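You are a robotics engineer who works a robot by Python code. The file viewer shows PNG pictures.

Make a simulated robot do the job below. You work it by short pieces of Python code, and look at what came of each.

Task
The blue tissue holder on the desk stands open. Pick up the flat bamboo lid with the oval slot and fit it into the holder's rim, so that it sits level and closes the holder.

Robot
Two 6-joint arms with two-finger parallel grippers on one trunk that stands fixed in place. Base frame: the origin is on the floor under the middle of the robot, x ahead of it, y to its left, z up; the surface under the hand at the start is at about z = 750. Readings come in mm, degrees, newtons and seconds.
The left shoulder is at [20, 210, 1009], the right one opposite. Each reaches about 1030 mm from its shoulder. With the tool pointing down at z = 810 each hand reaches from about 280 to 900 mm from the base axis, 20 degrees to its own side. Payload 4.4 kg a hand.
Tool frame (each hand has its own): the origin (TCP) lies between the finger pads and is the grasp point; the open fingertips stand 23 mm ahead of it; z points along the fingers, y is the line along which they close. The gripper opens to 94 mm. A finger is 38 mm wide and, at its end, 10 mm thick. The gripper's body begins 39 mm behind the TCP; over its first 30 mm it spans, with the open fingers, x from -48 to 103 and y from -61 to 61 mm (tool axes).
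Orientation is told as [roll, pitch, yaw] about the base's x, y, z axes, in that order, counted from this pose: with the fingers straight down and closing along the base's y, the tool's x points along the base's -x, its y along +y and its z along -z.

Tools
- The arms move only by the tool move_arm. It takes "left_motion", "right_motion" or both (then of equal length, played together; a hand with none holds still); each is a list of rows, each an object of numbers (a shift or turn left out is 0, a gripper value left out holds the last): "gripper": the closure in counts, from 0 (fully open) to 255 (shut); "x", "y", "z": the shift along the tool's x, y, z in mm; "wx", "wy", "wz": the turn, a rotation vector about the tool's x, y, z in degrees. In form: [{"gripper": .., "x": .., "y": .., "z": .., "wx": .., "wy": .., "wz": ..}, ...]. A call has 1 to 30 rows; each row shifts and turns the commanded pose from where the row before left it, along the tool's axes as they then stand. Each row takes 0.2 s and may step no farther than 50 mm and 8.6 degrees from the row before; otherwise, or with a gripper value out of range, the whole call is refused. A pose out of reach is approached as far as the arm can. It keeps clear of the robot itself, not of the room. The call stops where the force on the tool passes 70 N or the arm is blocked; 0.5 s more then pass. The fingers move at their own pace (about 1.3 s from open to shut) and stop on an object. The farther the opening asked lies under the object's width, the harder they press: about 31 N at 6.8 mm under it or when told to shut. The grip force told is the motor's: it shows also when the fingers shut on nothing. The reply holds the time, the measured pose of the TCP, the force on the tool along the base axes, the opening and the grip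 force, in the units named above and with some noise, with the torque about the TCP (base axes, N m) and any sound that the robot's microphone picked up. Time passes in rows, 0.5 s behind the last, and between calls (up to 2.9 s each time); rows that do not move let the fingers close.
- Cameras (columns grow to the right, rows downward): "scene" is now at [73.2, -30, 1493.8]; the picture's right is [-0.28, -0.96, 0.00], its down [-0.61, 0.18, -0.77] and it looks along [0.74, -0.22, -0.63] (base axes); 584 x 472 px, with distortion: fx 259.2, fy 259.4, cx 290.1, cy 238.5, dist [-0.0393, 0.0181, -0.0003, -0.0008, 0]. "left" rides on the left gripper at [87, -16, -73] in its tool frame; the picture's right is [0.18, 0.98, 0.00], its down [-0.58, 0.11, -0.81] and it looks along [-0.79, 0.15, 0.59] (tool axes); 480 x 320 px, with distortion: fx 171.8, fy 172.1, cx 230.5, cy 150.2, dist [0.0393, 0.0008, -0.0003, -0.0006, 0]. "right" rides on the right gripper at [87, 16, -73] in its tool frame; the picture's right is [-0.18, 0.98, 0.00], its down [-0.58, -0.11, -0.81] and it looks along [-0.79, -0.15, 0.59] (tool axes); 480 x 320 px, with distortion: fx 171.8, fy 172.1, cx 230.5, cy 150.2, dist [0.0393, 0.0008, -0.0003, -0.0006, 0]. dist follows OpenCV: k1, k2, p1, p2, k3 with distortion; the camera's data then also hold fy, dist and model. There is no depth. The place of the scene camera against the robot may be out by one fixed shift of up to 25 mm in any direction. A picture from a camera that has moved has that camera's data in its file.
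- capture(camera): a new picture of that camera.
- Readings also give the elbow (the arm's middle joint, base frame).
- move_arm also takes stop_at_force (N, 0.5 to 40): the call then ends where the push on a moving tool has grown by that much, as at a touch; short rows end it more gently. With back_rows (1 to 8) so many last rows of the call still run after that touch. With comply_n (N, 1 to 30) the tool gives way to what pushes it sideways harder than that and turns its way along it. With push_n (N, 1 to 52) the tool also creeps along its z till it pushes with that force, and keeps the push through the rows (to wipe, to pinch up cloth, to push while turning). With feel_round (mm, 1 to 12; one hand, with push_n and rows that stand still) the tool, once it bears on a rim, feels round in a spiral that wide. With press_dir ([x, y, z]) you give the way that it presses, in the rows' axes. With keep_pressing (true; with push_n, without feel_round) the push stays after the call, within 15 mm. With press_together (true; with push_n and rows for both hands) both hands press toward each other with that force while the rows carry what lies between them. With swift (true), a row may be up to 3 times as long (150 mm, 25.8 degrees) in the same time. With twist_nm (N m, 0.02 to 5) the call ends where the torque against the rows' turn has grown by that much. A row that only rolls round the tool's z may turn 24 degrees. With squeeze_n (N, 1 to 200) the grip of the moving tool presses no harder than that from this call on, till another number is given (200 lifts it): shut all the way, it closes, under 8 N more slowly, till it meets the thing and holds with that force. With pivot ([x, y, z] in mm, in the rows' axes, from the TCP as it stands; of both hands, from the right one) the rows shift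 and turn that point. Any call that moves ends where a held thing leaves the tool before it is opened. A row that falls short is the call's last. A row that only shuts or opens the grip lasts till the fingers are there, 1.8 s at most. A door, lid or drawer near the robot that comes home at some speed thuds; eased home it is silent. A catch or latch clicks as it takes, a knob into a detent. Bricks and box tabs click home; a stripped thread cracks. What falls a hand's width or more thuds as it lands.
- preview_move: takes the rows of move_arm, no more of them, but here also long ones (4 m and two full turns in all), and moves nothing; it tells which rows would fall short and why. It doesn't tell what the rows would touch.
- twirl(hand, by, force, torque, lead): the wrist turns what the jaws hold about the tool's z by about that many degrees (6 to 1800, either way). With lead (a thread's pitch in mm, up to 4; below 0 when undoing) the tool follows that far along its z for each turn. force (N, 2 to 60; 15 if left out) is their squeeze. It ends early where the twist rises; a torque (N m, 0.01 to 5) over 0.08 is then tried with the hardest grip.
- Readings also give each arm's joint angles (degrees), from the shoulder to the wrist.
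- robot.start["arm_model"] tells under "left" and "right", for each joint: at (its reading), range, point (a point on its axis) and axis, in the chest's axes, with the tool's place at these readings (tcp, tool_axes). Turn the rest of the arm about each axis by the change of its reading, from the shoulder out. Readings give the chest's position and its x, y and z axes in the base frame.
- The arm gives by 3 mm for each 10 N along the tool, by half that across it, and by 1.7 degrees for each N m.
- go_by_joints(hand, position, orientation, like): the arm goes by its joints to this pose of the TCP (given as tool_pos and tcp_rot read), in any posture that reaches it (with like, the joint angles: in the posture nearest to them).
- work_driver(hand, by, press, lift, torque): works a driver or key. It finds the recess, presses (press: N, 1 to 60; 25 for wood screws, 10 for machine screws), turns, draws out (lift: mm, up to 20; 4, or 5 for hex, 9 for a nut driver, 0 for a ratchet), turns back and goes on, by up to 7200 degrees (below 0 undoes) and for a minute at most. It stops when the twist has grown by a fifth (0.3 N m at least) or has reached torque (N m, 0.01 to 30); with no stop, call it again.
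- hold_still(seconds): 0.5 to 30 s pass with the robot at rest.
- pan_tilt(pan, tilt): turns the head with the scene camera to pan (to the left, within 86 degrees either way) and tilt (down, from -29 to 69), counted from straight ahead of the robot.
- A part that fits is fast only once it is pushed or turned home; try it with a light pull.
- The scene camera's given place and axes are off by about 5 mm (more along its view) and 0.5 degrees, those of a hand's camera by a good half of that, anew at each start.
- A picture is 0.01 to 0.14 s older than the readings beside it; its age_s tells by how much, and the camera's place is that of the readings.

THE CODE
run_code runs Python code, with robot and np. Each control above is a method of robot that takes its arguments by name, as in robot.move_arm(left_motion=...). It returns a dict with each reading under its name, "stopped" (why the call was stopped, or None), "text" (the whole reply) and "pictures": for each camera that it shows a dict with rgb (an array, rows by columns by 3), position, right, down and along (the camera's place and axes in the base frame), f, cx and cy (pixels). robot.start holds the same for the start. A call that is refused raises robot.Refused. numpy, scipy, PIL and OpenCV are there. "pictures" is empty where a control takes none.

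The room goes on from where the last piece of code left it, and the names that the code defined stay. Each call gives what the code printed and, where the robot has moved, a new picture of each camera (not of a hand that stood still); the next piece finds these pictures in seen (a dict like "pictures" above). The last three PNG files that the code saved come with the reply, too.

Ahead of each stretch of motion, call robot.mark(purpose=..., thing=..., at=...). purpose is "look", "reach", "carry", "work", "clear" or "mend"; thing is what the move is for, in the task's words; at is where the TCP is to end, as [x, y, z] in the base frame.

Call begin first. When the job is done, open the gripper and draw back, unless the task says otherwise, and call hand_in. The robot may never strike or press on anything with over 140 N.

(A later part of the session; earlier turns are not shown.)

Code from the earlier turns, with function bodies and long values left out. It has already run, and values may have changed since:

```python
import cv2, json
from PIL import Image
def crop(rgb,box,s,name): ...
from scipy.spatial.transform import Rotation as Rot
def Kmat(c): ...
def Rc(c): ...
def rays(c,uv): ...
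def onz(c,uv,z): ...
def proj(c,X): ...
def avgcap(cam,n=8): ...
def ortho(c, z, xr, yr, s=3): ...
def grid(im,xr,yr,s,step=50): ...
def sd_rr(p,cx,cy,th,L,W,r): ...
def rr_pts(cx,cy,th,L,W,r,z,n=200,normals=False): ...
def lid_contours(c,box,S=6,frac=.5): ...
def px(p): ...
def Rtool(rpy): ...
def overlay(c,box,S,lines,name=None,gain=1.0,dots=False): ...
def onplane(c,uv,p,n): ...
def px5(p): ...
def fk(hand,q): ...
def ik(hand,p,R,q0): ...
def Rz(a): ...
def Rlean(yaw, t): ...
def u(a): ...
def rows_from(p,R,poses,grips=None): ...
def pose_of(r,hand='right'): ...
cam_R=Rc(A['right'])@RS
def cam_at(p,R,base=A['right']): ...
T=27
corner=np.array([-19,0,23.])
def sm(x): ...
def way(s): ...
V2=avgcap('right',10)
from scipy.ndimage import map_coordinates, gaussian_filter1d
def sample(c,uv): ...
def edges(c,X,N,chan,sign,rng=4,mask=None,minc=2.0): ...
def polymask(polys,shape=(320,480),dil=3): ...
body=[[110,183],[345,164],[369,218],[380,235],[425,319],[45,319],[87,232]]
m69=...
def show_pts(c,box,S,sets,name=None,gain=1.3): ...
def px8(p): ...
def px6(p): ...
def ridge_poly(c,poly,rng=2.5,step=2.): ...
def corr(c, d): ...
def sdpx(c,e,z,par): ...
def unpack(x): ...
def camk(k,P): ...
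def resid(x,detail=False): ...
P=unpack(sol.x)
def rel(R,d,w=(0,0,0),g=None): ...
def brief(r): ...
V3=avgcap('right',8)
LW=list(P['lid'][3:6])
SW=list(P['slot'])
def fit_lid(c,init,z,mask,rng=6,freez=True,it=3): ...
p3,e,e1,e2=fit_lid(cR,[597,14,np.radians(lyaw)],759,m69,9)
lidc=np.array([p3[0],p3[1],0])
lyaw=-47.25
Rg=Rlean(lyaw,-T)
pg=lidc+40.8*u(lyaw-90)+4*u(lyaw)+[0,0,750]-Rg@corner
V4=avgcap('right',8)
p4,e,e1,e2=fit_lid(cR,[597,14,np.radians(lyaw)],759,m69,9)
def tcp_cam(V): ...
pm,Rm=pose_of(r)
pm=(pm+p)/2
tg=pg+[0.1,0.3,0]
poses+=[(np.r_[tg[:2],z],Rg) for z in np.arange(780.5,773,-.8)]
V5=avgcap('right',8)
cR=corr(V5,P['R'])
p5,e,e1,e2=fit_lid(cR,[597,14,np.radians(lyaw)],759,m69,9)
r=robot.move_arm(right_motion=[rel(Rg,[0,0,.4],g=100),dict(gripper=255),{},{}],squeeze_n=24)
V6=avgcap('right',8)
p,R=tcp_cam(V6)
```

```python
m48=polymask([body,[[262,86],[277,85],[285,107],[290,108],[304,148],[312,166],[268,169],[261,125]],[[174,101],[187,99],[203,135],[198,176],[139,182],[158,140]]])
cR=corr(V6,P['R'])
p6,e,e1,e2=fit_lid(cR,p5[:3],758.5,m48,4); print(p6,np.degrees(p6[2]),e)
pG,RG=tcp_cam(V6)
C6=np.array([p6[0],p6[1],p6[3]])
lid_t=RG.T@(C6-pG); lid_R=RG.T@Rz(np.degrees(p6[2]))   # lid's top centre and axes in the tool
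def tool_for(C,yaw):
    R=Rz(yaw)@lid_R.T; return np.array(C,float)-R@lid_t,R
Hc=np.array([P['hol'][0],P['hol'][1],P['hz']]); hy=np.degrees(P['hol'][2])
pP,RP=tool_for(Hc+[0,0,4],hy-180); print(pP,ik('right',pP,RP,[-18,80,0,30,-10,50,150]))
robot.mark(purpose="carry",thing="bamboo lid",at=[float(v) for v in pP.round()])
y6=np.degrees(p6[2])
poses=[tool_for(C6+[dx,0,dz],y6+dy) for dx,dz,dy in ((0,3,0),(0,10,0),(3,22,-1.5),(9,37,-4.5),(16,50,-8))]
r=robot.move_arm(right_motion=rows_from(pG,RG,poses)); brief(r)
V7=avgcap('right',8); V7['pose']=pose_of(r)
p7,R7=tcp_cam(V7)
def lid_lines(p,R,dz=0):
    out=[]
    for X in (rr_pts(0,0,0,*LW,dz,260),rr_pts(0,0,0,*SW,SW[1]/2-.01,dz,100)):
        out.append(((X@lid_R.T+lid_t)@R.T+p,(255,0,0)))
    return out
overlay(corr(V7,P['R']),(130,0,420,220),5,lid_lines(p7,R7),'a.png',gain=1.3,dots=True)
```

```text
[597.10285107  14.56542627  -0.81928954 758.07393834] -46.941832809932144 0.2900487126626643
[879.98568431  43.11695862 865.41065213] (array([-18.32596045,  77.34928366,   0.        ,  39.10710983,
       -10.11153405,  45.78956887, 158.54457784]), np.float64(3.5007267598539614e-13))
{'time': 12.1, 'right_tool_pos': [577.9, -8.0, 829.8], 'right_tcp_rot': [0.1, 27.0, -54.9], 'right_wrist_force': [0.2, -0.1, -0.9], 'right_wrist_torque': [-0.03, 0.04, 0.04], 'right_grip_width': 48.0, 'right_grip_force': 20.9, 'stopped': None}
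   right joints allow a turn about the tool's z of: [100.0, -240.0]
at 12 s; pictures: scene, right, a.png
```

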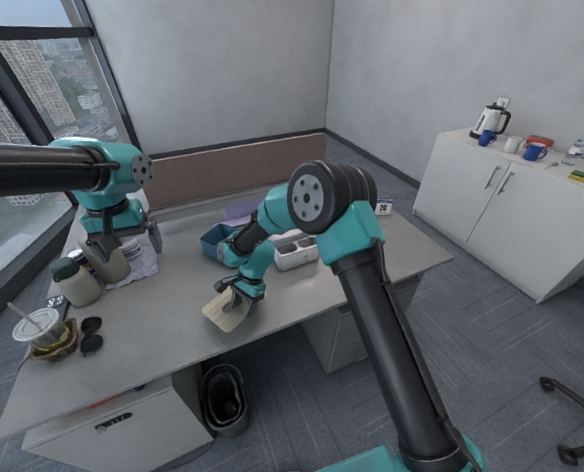

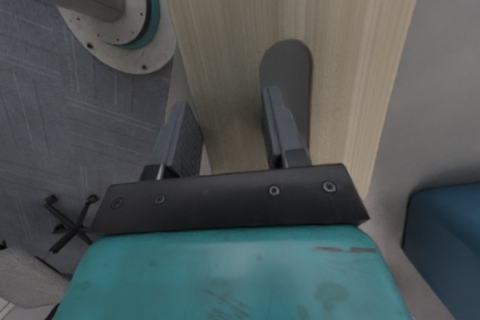

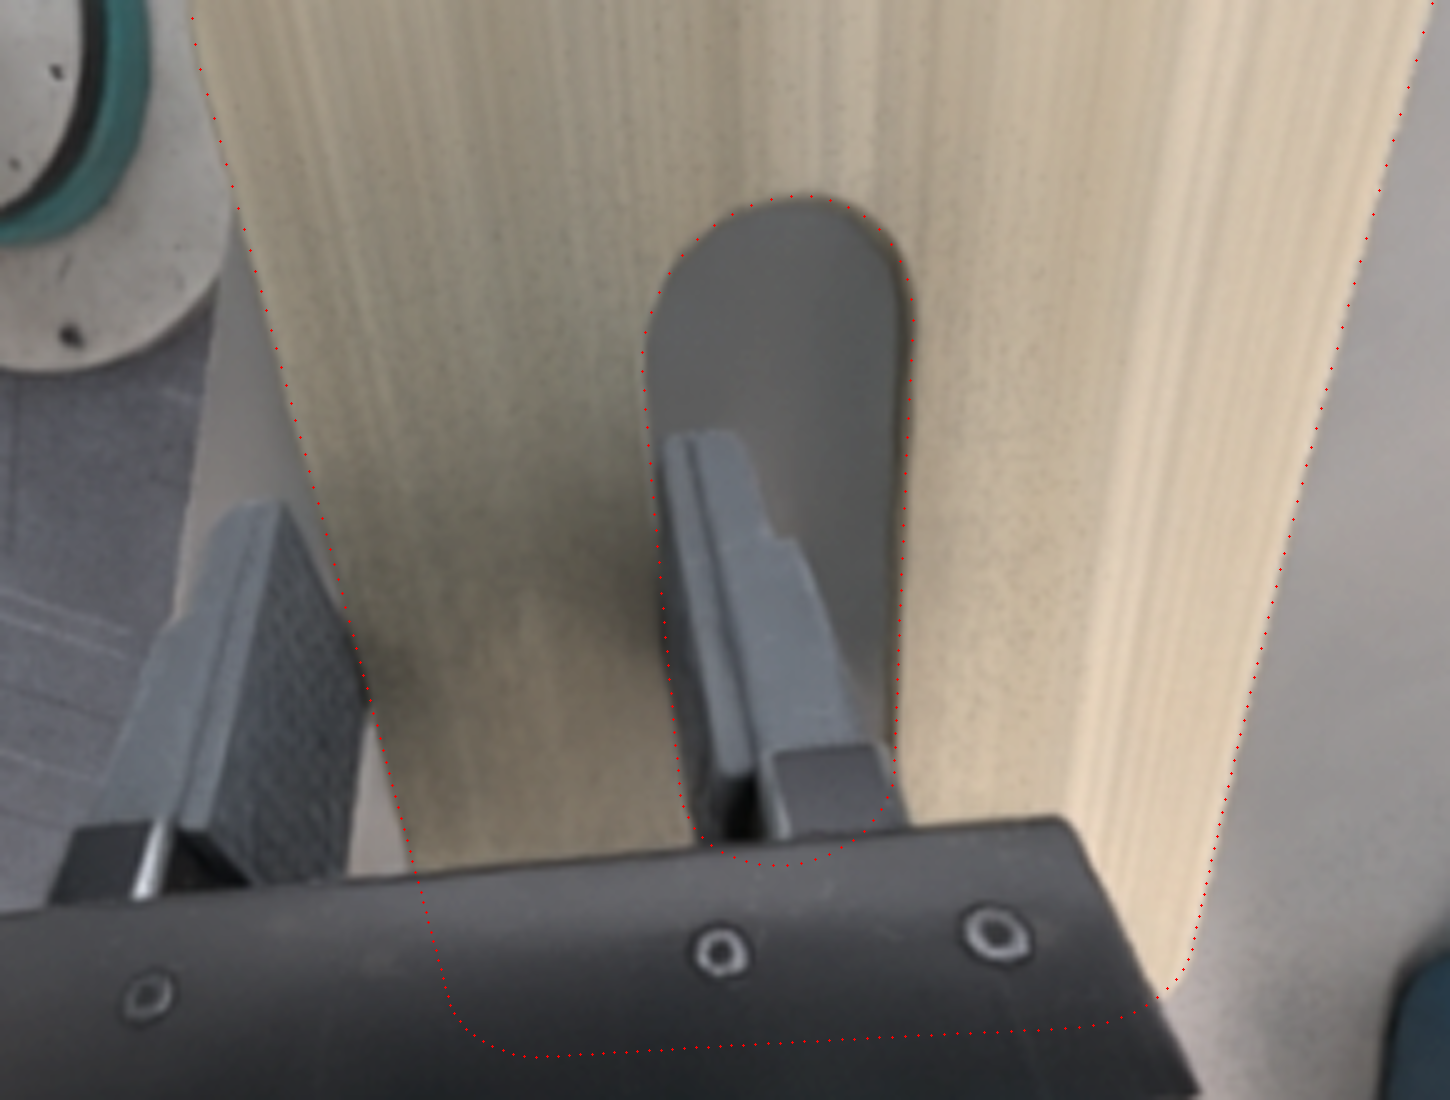

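```python
el=u(hy); ew=u(hy-90)   # holder's long axis (away), and across (to the right, far)
def cam_for(p,R):
    c=dict(V7); c['position']=p+R@np.array([87,16.5,-74.1]); M=cam_R@R.T; c['right'],c['down'],c['along']=M
    return corr(c,P['R'])
ims=[]
for a,b,dz,dy in ((-70,-100,40,12),(-50,-75,28,6),(-25,-55,20,0),(-10,-40,16,0),(0,-20,12,0),(10,25,18,0)):
    p,R=tool_for(Hc+a*el+b*ew+[0,0,dz],hy-180+dy)
    ims.append(overlay(cam_for(p,R),(0,0,480,320),1,[(rr_pts(*P['hol'],P['hz'],300),(255,0,0))],dots=True))
Image.fromarray(np.vstack([np.hstack(ims[:3]),np.hstack(ims[3:])])).save('a.png')
```

```text
at 12 s; pictures: a.png
```

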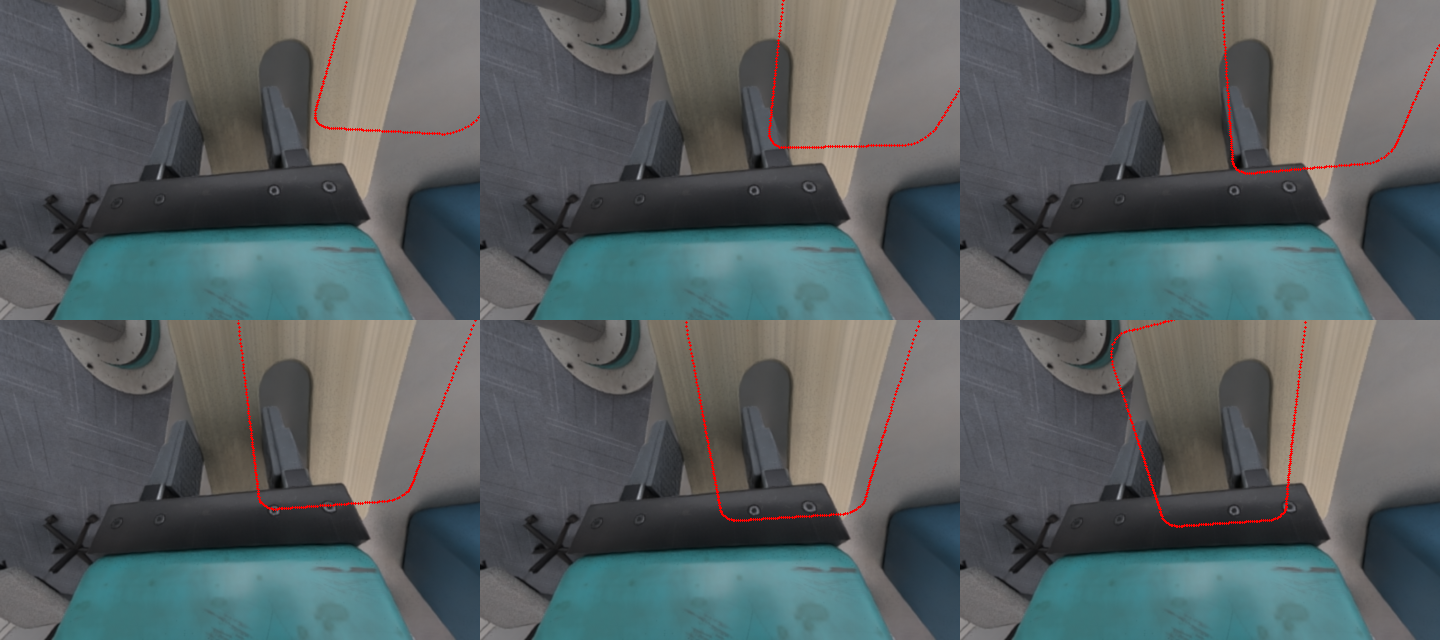

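```python
def lid_pose(p,R):
    M=R@lid_R; return p+R@lid_t,Rot.from_matrix(M).as_euler('xyz',degrees=True)
C7,e7=lid_pose(p7,R7); print(C7,e7)
CA=Hc-25*el-63*ew+[0,0,25]
B=[C7,C7+[35,3,95],CA+[-110,5,35],CA]
n=15
v=np.minimum(1,np.minimum((np.arange(n)+.7)/2.5,(n-np.arange(n)-.5)/4)); ss=np.cumsum(v)/v.sum()
poses=[]
for s in ss:
    C=(1-s)**3*B[0]+3*s*(1-s)**2*B[1]+3*s*s*(1-s)*B[2]+s**3*B[3]
    poses.append(tool_for(C,e7[2]+(hy-180-e7[2])*s)); print(C.round(),end=' ')
rows=rows_from(p7,R7,poses)
print(max(np.linalg.norm([a['wx'],a['wy'],a['wz']]) for a in rows),max(np.linalg.norm([a['x'],a['y'],a['z']]) for a in rows))
pv=robot.preview_move(right_motion=rows)['text']; print(pv)
if 'every row is in reach' in pv:
    r=robot.move_arm(right_motion=rows); brief(r); print(r['right_joint angles'])
    V8=avgcap('right',10); V8['pose']=pose_of(r)
    p8,R8=tcp_cam(V8); print(lid_pose(p8,R8),CA)
    overlay(corr(V8,P['R']),(150,0,480,220),5,lid_lines(p8,R8)+[(rr_pts(*P['hol'],P['hz'],300),(255,255,0))],'a.png',gain=1.3,dots=True)
```

```text
[612.17976056  15.35722793 808.25136443] [  0.09056477   0.20184874 -54.67997329]
[615.  16. 815.] [622.  17. 829.] [634.  19. 847.] [647.  21. 862.] [663.  24. 873.] [681.  28. 881.] [700.  31. 886.] [721.  34. 888.] [744.  37. 888.] [767.  39. 885.] [792.  41. 881.] [815.  42. 875.] [832.  41. 870.] [842.  41. 867.] [845.  41. 866.] 6.911517588352514 28.611788278074265
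every row is in reach
{'time': 15.4, 'right_tool_pos': [819.6, 74.1, 887.4], 'right_tcp_rot': [-0.2, 26.4, -138.0], 'right_wrist_force': [0.2, 0.8, -0.7], 'right_wrist_torque': [0.03, 0.02, 0.02], 'right_grip_width': 48.0, 'right_grip_force': 21.0, 'stopped': None}
   right joints allow a turn about the tool's z of: [0.0, -340.0]
[-22.2, 67.2, 0.0, 61.9, -15.1, 34.5, 168.0]
(array([846.07747065,  42.82323876, 866.34403759]), array([  -0.1508828 ,   -0.28935023, -137.63639373])) [845.490776    40.90830797 866.13750209]
at 15 s; pictures: scene, right, a.png
```

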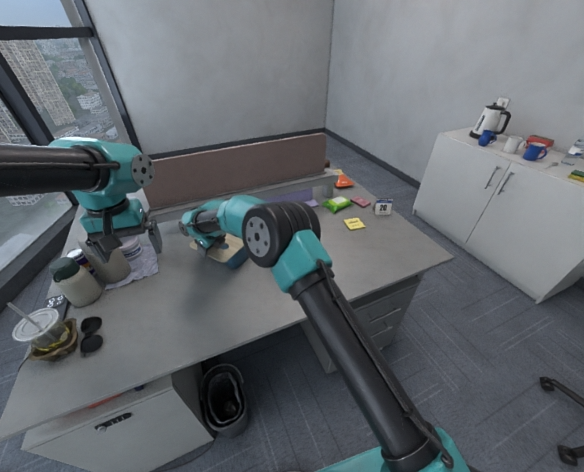

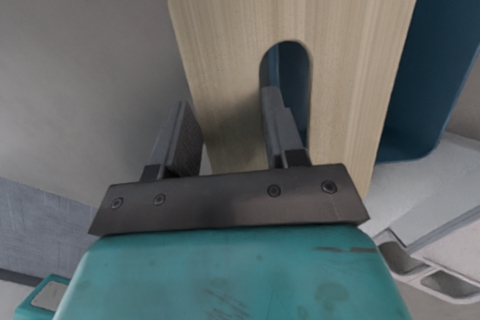

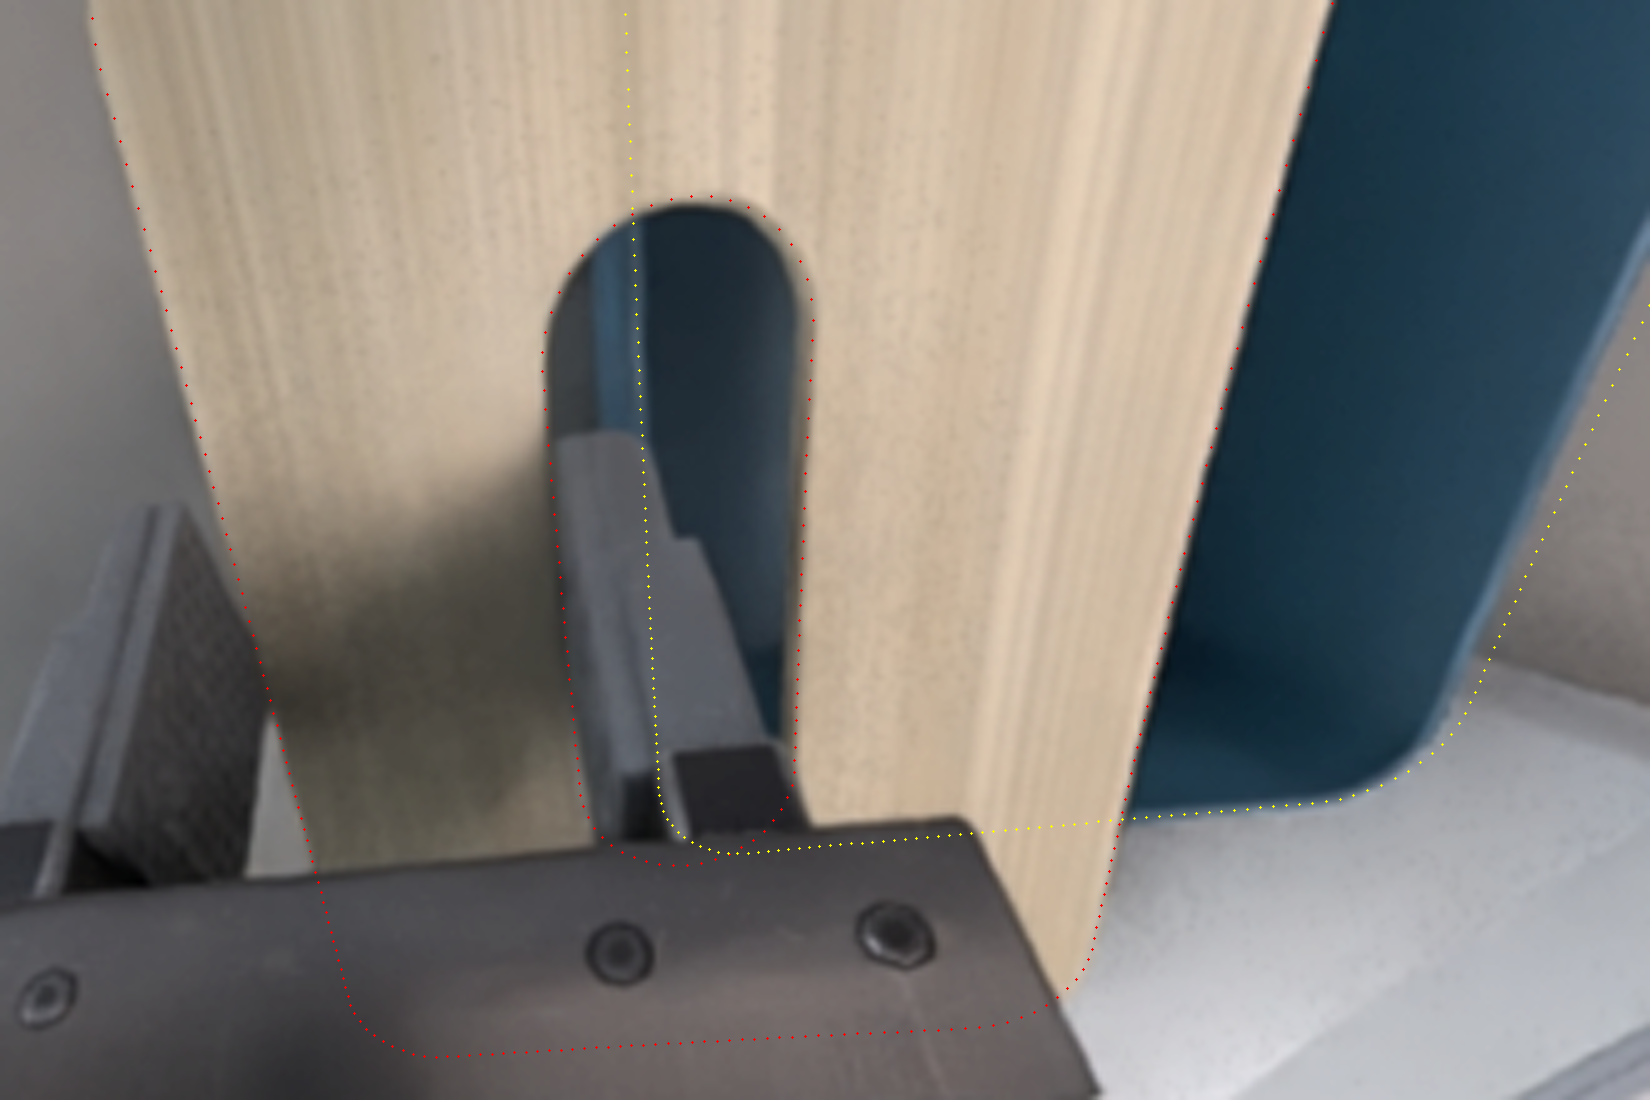

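```python
c8=corr(V8,P['R'])
def gam(c,g=.6):
    d=dict(c); d['rgb']=(255*(np.clip(c['rgbf'],0,255)/255)**g).astype(np.uint8); return d
i1=overlay(gam(V8),(370,30,480,175),7,[]); i2=overlay(gam(V8),(250,30,325,175),7,[])
Image.fromarray(np.hstack([i2,i1])).save('a.png')
import matplotlib; matplotlib.use('Agg'); import matplotlib.pyplot as plt
def prof(c,z,a0,a1,b0,b1,along_long=True):
    # mean colour across the holder frame: profile over b (lateral) averaged over a, or the reverse
    if along_long:
        bs=np.arange(b0,b1,.1); As=np.linspace(a0,a1,25)
        X=Hc[None,None]*[1,1,0]+[0,0,z]+As[:,None,None]*el+bs[None,:,None]*ew
    else:
        bs=np.arange(a0,a1,.1); As=np.linspace(b0,b1,25)
        X=Hc[None,None]*[1,1,0]+[0,0,z]+As[:,None,None]*ew+bs[None,:,None]*el
    uv=proj(c,X.reshape(-1,3)).reshape(25,-1,2)
    return bs,sample(c,uv).mean(0)
fig,ax=plt.subplots(2,3,figsize=(18,10))
for a,args in zip(ax.ravel(),[(-5,10,-82,-55,True),(-20,-5,50,72,True),(-55,-35,50,72,True),(-98,-78,15,28,False),(-98,-78,28,42,False),(-70,-55,50,72,True)]):
    b,pr=prof(c8,P['hz'],*args)
    for k,col in enumerate('rgb'): a.plot(b,pr[:,k],col)
    a.set_title(str(args)); a.grid(); a.minorticks_on()
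plt.tight_layout(); plt.savefig('b.png',dpi=90); plt.close()
```

```text
Traceback (most recent call last):
  File "code24", line 7, in <module>
    import matplotlib; matplotlib.use('Agg'); import matplotlib.pyplot as plt
    ^^^^^^^^^^^^^^^^^
ModuleNotFoundError: No module named 'matplotlib'
at 15 s; pictures: a.png
```

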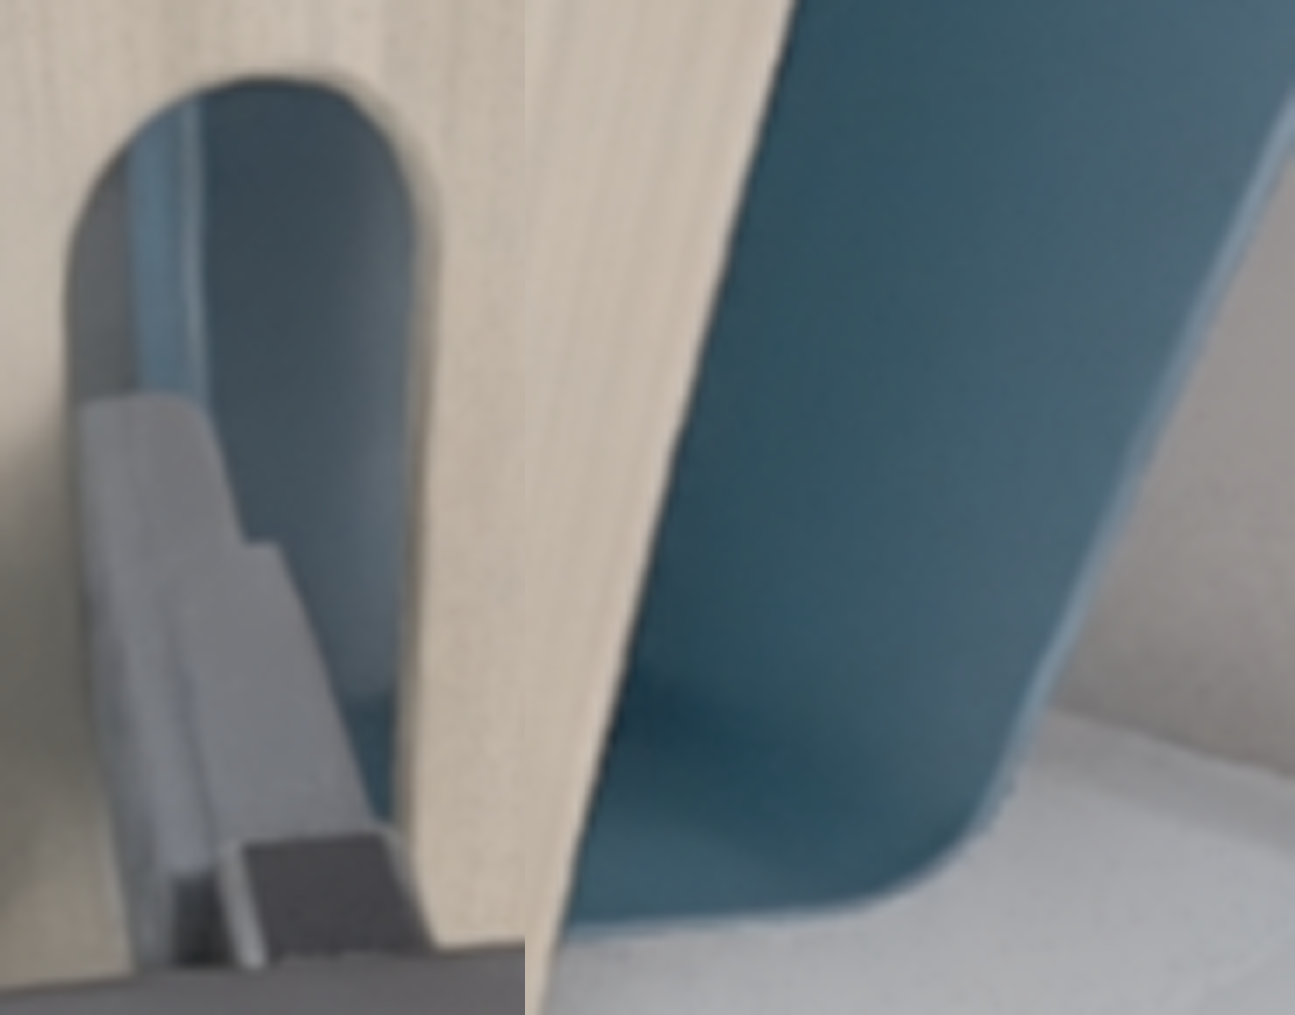

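```python
def prof(c,z,a0,a1,b0,b1,along_long=True,C=None,e1=None,e2=None):
    C=Hc if C is None else C; e1=el if e1 is None else e1; e2=ew if e2 is None else e2
    if along_long:
        bs=np.arange(b0,b1,.1); As=np.linspace(a0,a1,25)
        X=C[None,None]*[1,1,0]+[0,0,z]+As[:,None,None]*e1+bs[None,:,None]*e2
    else:
        bs=np.arange(a0,a1,.1); As=np.linspace(b0,b1,25)
        X=C[None,None]*[1,1,0]+[0,0,z]+As[:,None,None]*e2+bs[None,:,None]*e1
    uv=proj(c,X.reshape(-1,3)).reshape(25,-1,2)
    return bs,sample(c,uv).mean(0)
def plot(b,pr,title):
    W,Hh=600,420; im=np.full((Hh,W,3),255,np.uint8)
    fx=lambda v:(v-b[0])/(b[-1]-b[0])*(W-1); lo,hi=pr.min()-5,pr.max()+5
    for t in range(int(np.ceil(b[0])),int(b[-1])+1):
        cv2.line(im,(int(fx(t)),0),(int(fx(t)),Hh),(215,215,215) if t%2 else (160,160,160),1)
        if t%2==0: cv2.putText(im,str(t),(int(fx(t))-12,Hh-4),0,.42,(0,0,0),1)
    for k,col in enumerate([(255,0,0),(0,160,0),(0,0,255)]):
        cv2.polylines(im,[np.c_[fx(b),(hi-pr[:,k])/(hi-lo)*(Hh-20)].astype(np.int32)],False,col,1,cv2.LINE_AA)
    cv2.putText(im,title,(5,15),0,.5,(0,0,0),1); return im
ims=[plot(*prof(c8,P['hz'],*a),str(a)) for a in [(-5,10,-76,-58,True),(-20,-5,52,70,True),(-55,-35,52,70,True),(-98,-80,15,28,False),(-98,-80,28,42,False),(-70,-55,52,70,True)]]
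Image.fromarray(np.vstack([np.hstack(ims[:3]),np.hstack(ims[3:])])).save('b.png')
Image.fromarray(ortho(gam(c8),P['hz'],(780,1000),(-110,110),4)).save('a.png')
```

```text
at 15 s; pictures: b.png, a.png
```

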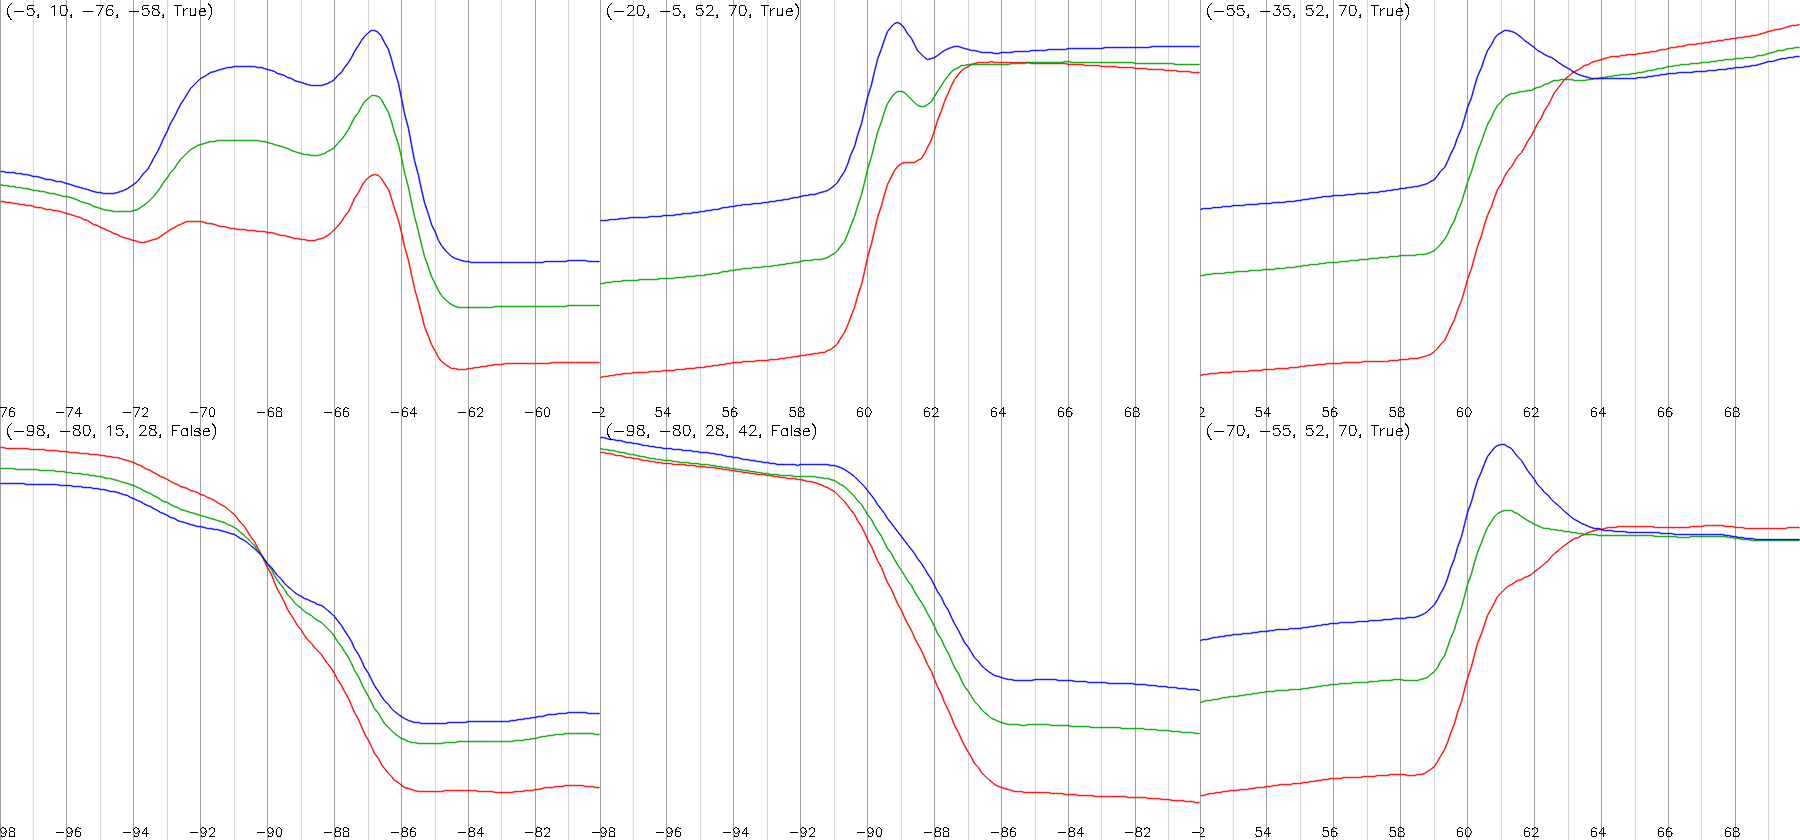

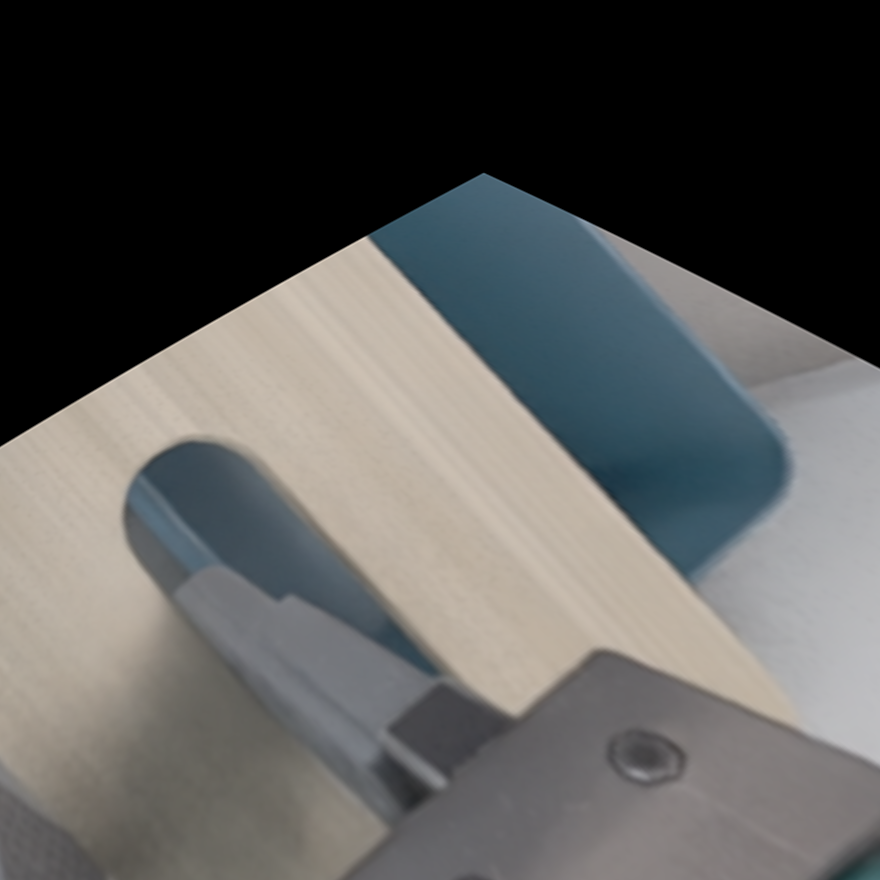

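```python
def lidprof(c,p,R,a0,a1,b0,b1,along_long=True,dz=-0.5):
    # lid frame: a toward the camera's end, b toward the picture's right
    M=R@lid_R; C=p+R@lid_t+M[:,2]*dz; e1=-M[:,0]; e2=M[:,1]
    if along_long:
        bs=np.arange(b0,b1,.1); As=np.linspace(a0,a1,25); X=C+As[:,None,None]*e1+bs[None,:,None]*e2
    else:
        bs=np.arange(a0,a1,.1); As=np.linspace(b0,b1,25); X=C+As[:,None,None]*e2+bs[None,:,None]*e1
    return bs,sample(c,proj(c,X.reshape(-1,3)).reshape(25,-1,2)).mean(0)
def edge_of(b,pr,ch=0):
    g=np.abs(gaussian_filter1d(pr[:,ch],2,order=1,mode='nearest')); i=g.argmax(); w=np.clip(g-.6*g.max(),0,None); w[np.abs(b-b[i])>1.2]=0
    return (b*w).sum()/w.sum()
M=R8@lid_R; print('cam in lid frame',(c8['position']-(p8+R8@lid_t))@np.c_[-M[:,0],M[:,1],M[:,2]], 'cam in holder frame',(c8['position']-Hc)@np.c_[el,ew,[0,0,1]])
tests=[(45,60,-71,-59,True),(20,35,-71,-59,True),(-45,-30,-71,-59,True),(25,40,59,71,True),(-10,5,59,71,True),(-50,-35,59,71,True),(-72,-62,59,71,True),(20,30,-22,-10,True),(20,30,10,22,True),(42,54,-2,2,False)]
for V,nm in ((V7,'V7'),(V8,'V8')):
    p,R=tcp_cam(V); c=corr(V,P['R'])
    print(nm,[round(edge_of(*lidprof(c,p,R,*t)),2) for t in tests])
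ims=[plot(*lidprof(c8,p8,R8,*t),str(t)) for t in (tests[1],tests[4],tests[6],tests[7],tests[8],tests[9])]
Image.fromarray(np.vstack([np.hstack(ims[:3]),np.hstack(ims[3:])])).save('b.png')
# on-desk views: silhouettes along the lid's length
def deskprof(V,pp,a0,a1,b0,b1,along_long):
    c=corr(V,P['R']); th=np.degrees(pp[2])
    return prof(c,pp[3]-.5,a0,a1,b0,b1,along_long,np.array([pp[0],pp[1],0]),u(th+180),u(th+90))
p2,e,_,_=fit_lid(corr(V2,P['R']),P['lid'][:3],759,m69,4); print(p2,e)
ims=[]
for nm,V,pp,t in (('V2 far end',V2,p2,(84,96,-45,-30,False)),('V2 slot far',V2,p2,(42,54,-2,2,False)),('V2 slot near',V2,p2,(-54,-42,-2,2,False)),('V3 near end',V3,p3,(-96,-84,-20,20,False)),('V3 slot near',V3,p3,(-54,-42,-2,2,False)),('V4 slot far',V4,p4,(42,54,-2,2,False))):
    b,pr=deskprof(V,pp,*t); ims.append(plot(b,pr,nm)); print(nm,round(edge_of(b,pr),2))
Image.fromarray(np.vstack([np.hstack(ims[:3]),np.hstack(ims[3:])])).save('c.png')
```

```text
cam in lid frame [ 41.92876062 -23.25122135 126.22300067] cam in holder frame [ 19.41234137 -86.71022523 151.27697376]
V7 [np.float64(-65.12), np.float64(-65.26), np.float64(-65.96), np.float64(65.13), np.float64(65.08), np.float64(65.28), np.float64(65.39), np.float64(-16.48), np.float64(17.27), np.float64(48.44)]
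V8 [np.float64(-65.45), np.float64(-65.55), np.float64(-65.12), np.float64(65.2), np.float64(65.22), np.float64(65.25), np.float64(65.22), np.float64(-16.99), np.float64(17.3), np.float64(47.96)]
[667.16255212 -13.82979743  -0.82940303 759.06228776] 0.10011099016983052
V2 far end 89.89
V2 slot far 48.46
V2 slot near -46.76
V3 near end -90.12
V3 slot near -48.59
V4 slot far 48.36
at 15 s; pictures: b.png, c.png
```

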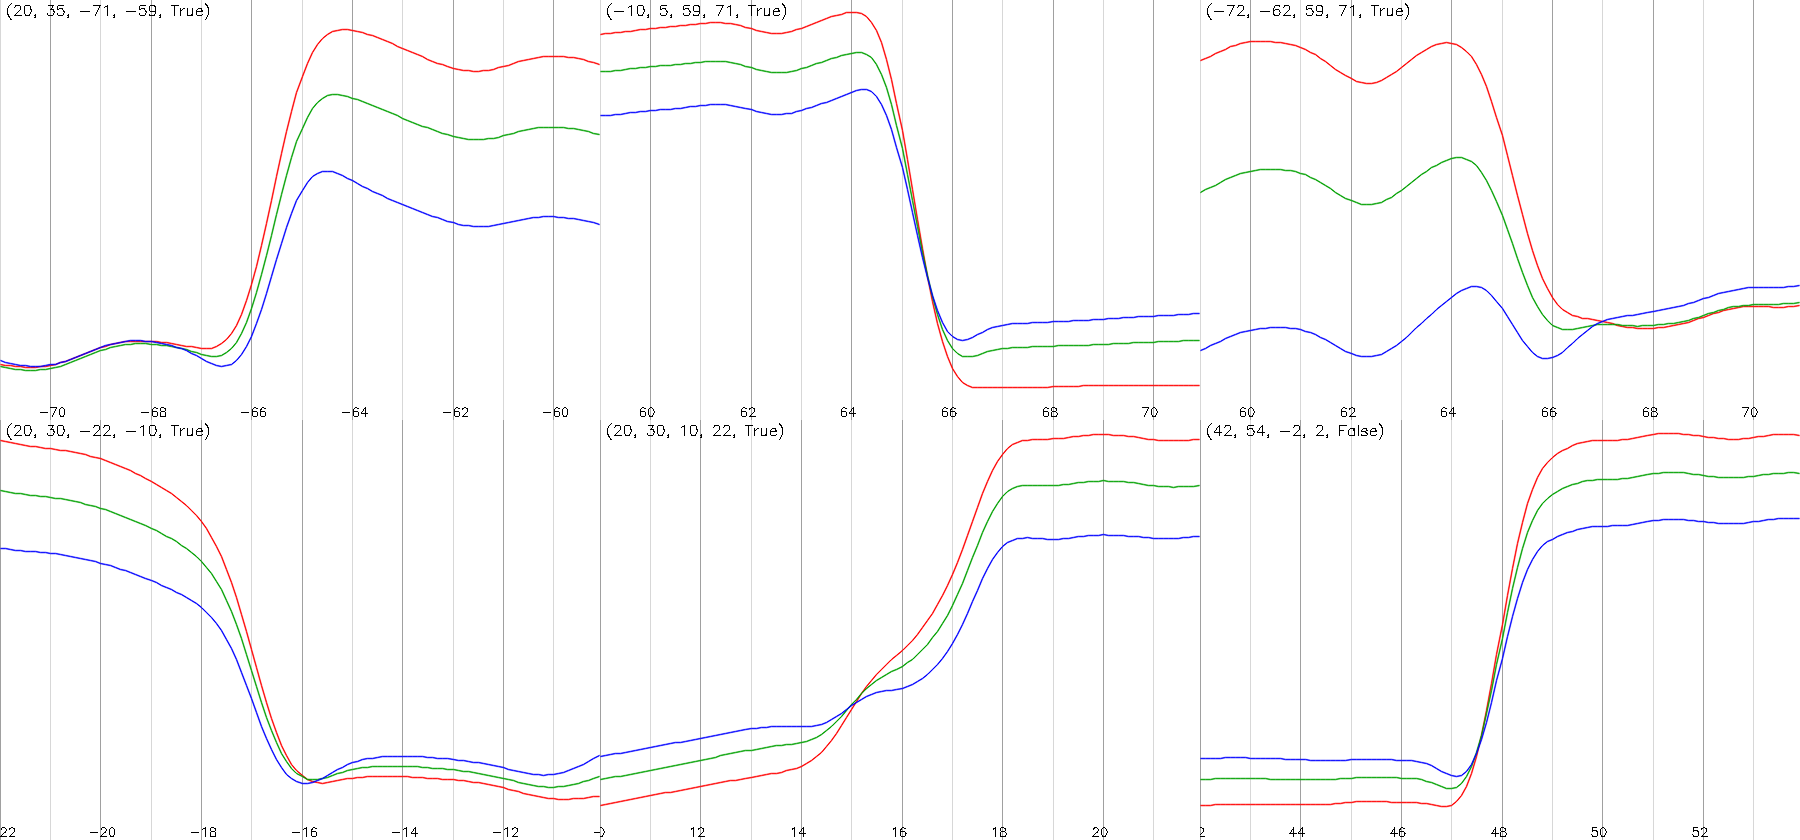

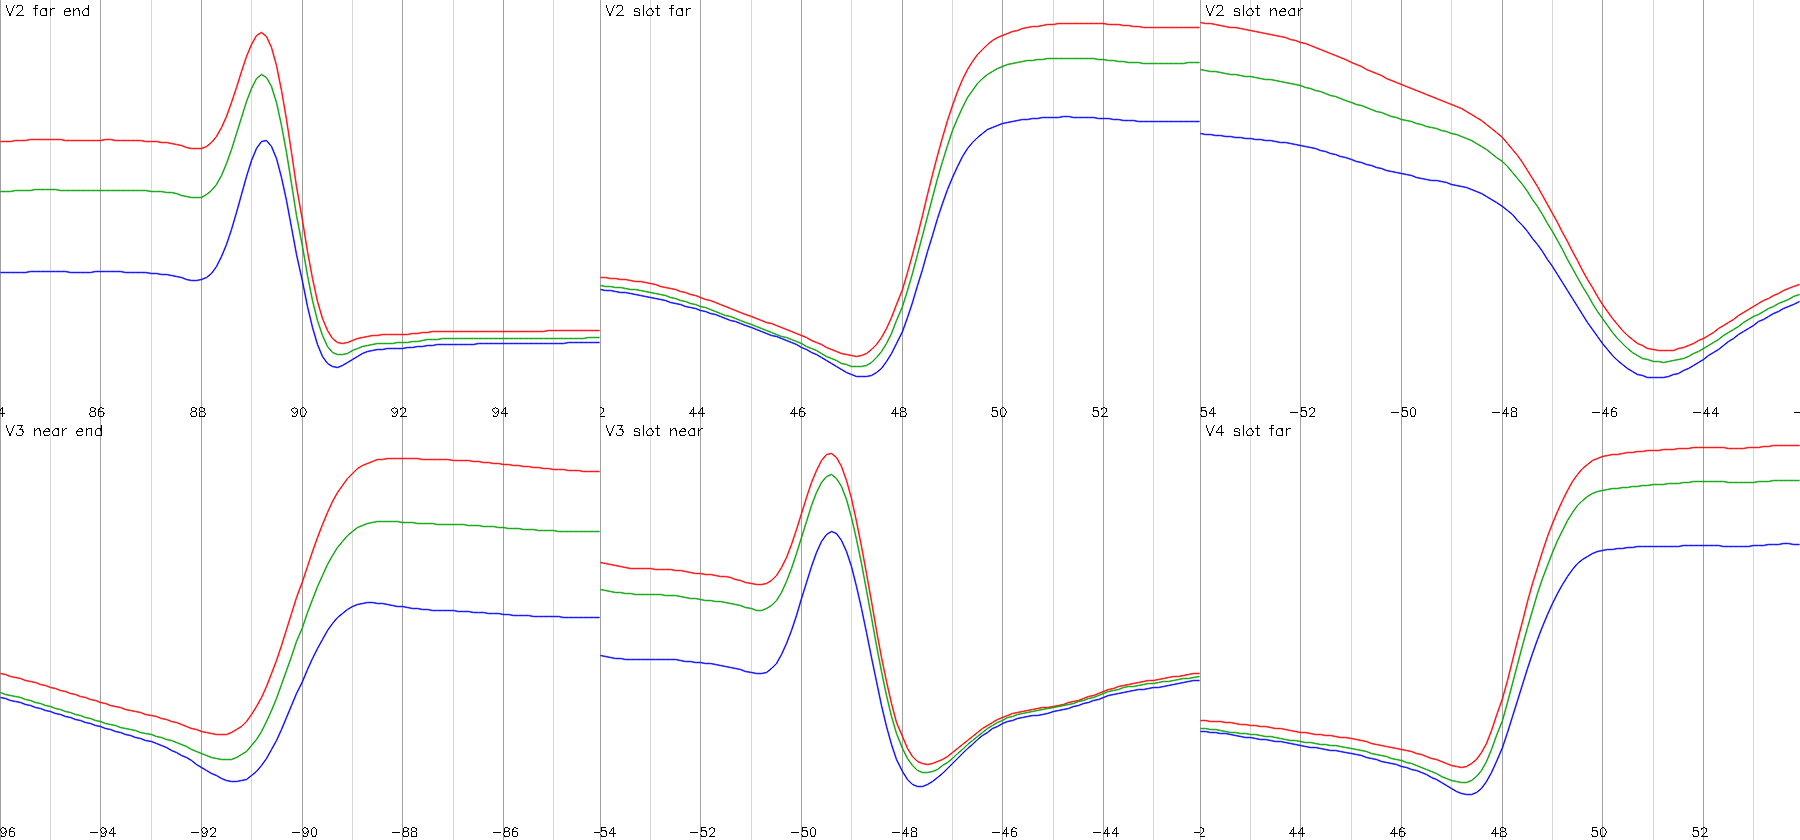

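```python
lid_t=lid_t+lid_R@np.array([0.2,-0.25,0.5])
H2=Hc-1.4*el-.5*ew; H2[2]=838.7
CB=H2-6*el-26*ew+[0,0,13]
C8,e8=lid_pose(p8,R8)
pB,RB=tool_for(CB,hy-180)
def line(p0,R0,p1,R1,ks):
    w=Rot.from_matrix(R0.T@R1).as_rotvec()
    return [(p0+(p1-p0)*k,R0@Rot.from_rotvec(w*k).as_matrix()) for k in ks]
robot.mark(purpose="carry",thing="bamboo lid",at=[float(v) for v in tool_for(H2+[0,0,4],hy-180)[0].round()])
r=robot.move_arm(right_motion=rows_from(p8,R8,line(p8,R8,pB,RB,(.15,.42,.7,.9,1)))); brief(r); print(r['right_joint angles'])
V9=avgcap('right',10); V9['pose']=pose_of(r)
p9,R9=tcp_cam(V9); print(lid_pose(p9,R9),CB,p9)
c9=corr(V9,P['R'])
overlay(c9,(150,0,480,220),5,lid_lines(p9,R9)+[(rr_pts(*H2[:2],np.radians(hy),180,130,17,H2[2],300),(255,255,0))],'a.png',gain=1.3,dots=True)
ims=[plot(*prof(c9,H2[2],*a,C=H2),str(a)) for a in [(10,25,56,72,True),(-20,-5,56,72,True),(-45,-30,56,72,True),(-70,-55,56,72,True),(-98,-80,46,49,False),(-98,-80,53,55,False)]]
Image.fromarray(np.vstack([np.hstack(ims[:3]),np.hstack(ims[3:])])).save('b.png')
print('cam in holder frame',(c9['position']-H2)@np.c_[el,ew,[0,0,1]])
print([round(float(edge_of(*lidprof(c9,p9,R9,*t))),2) for t in tests])
```

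```text
{'time': 16.7, 'right_tool_pos': [856.0, 55.4, 870.1], 'right_tcp_rot': [0.2, 26.6, -137.2], 'right_wrist_force': [0.3, -0.6, -1.5], 'right_wrist_torque': [0.02, 0.05, -0.01], 'right_grip_width': 48.0, 'right_grip_force': 20.8, 'stopped': None}
   right joints allow a turn about the tool's z of: [10.0, -330.0]
[-19.8, 73.0, 0.0, 49.5, -12.0, 40.4, 161.7]
(array([883.93219134,  25.9892021 , 849.30430332]), array([ 5.09595010e-02, -1.34380214e-01, -1.37032184e+02])) [883.1672486   25.99209491 851.7       ] [857.51987518  57.44168954 869.03608373]
cam in holder frame [ 36.85856303 -48.82141395 136.20764325]
[-65.07, -65.16, -64.63, 65.09, 65.1, 65.22, 65.34, -16.77, 15.02, 48.11]
at 17 s; pictures: scene, right, a.png, b.png
```

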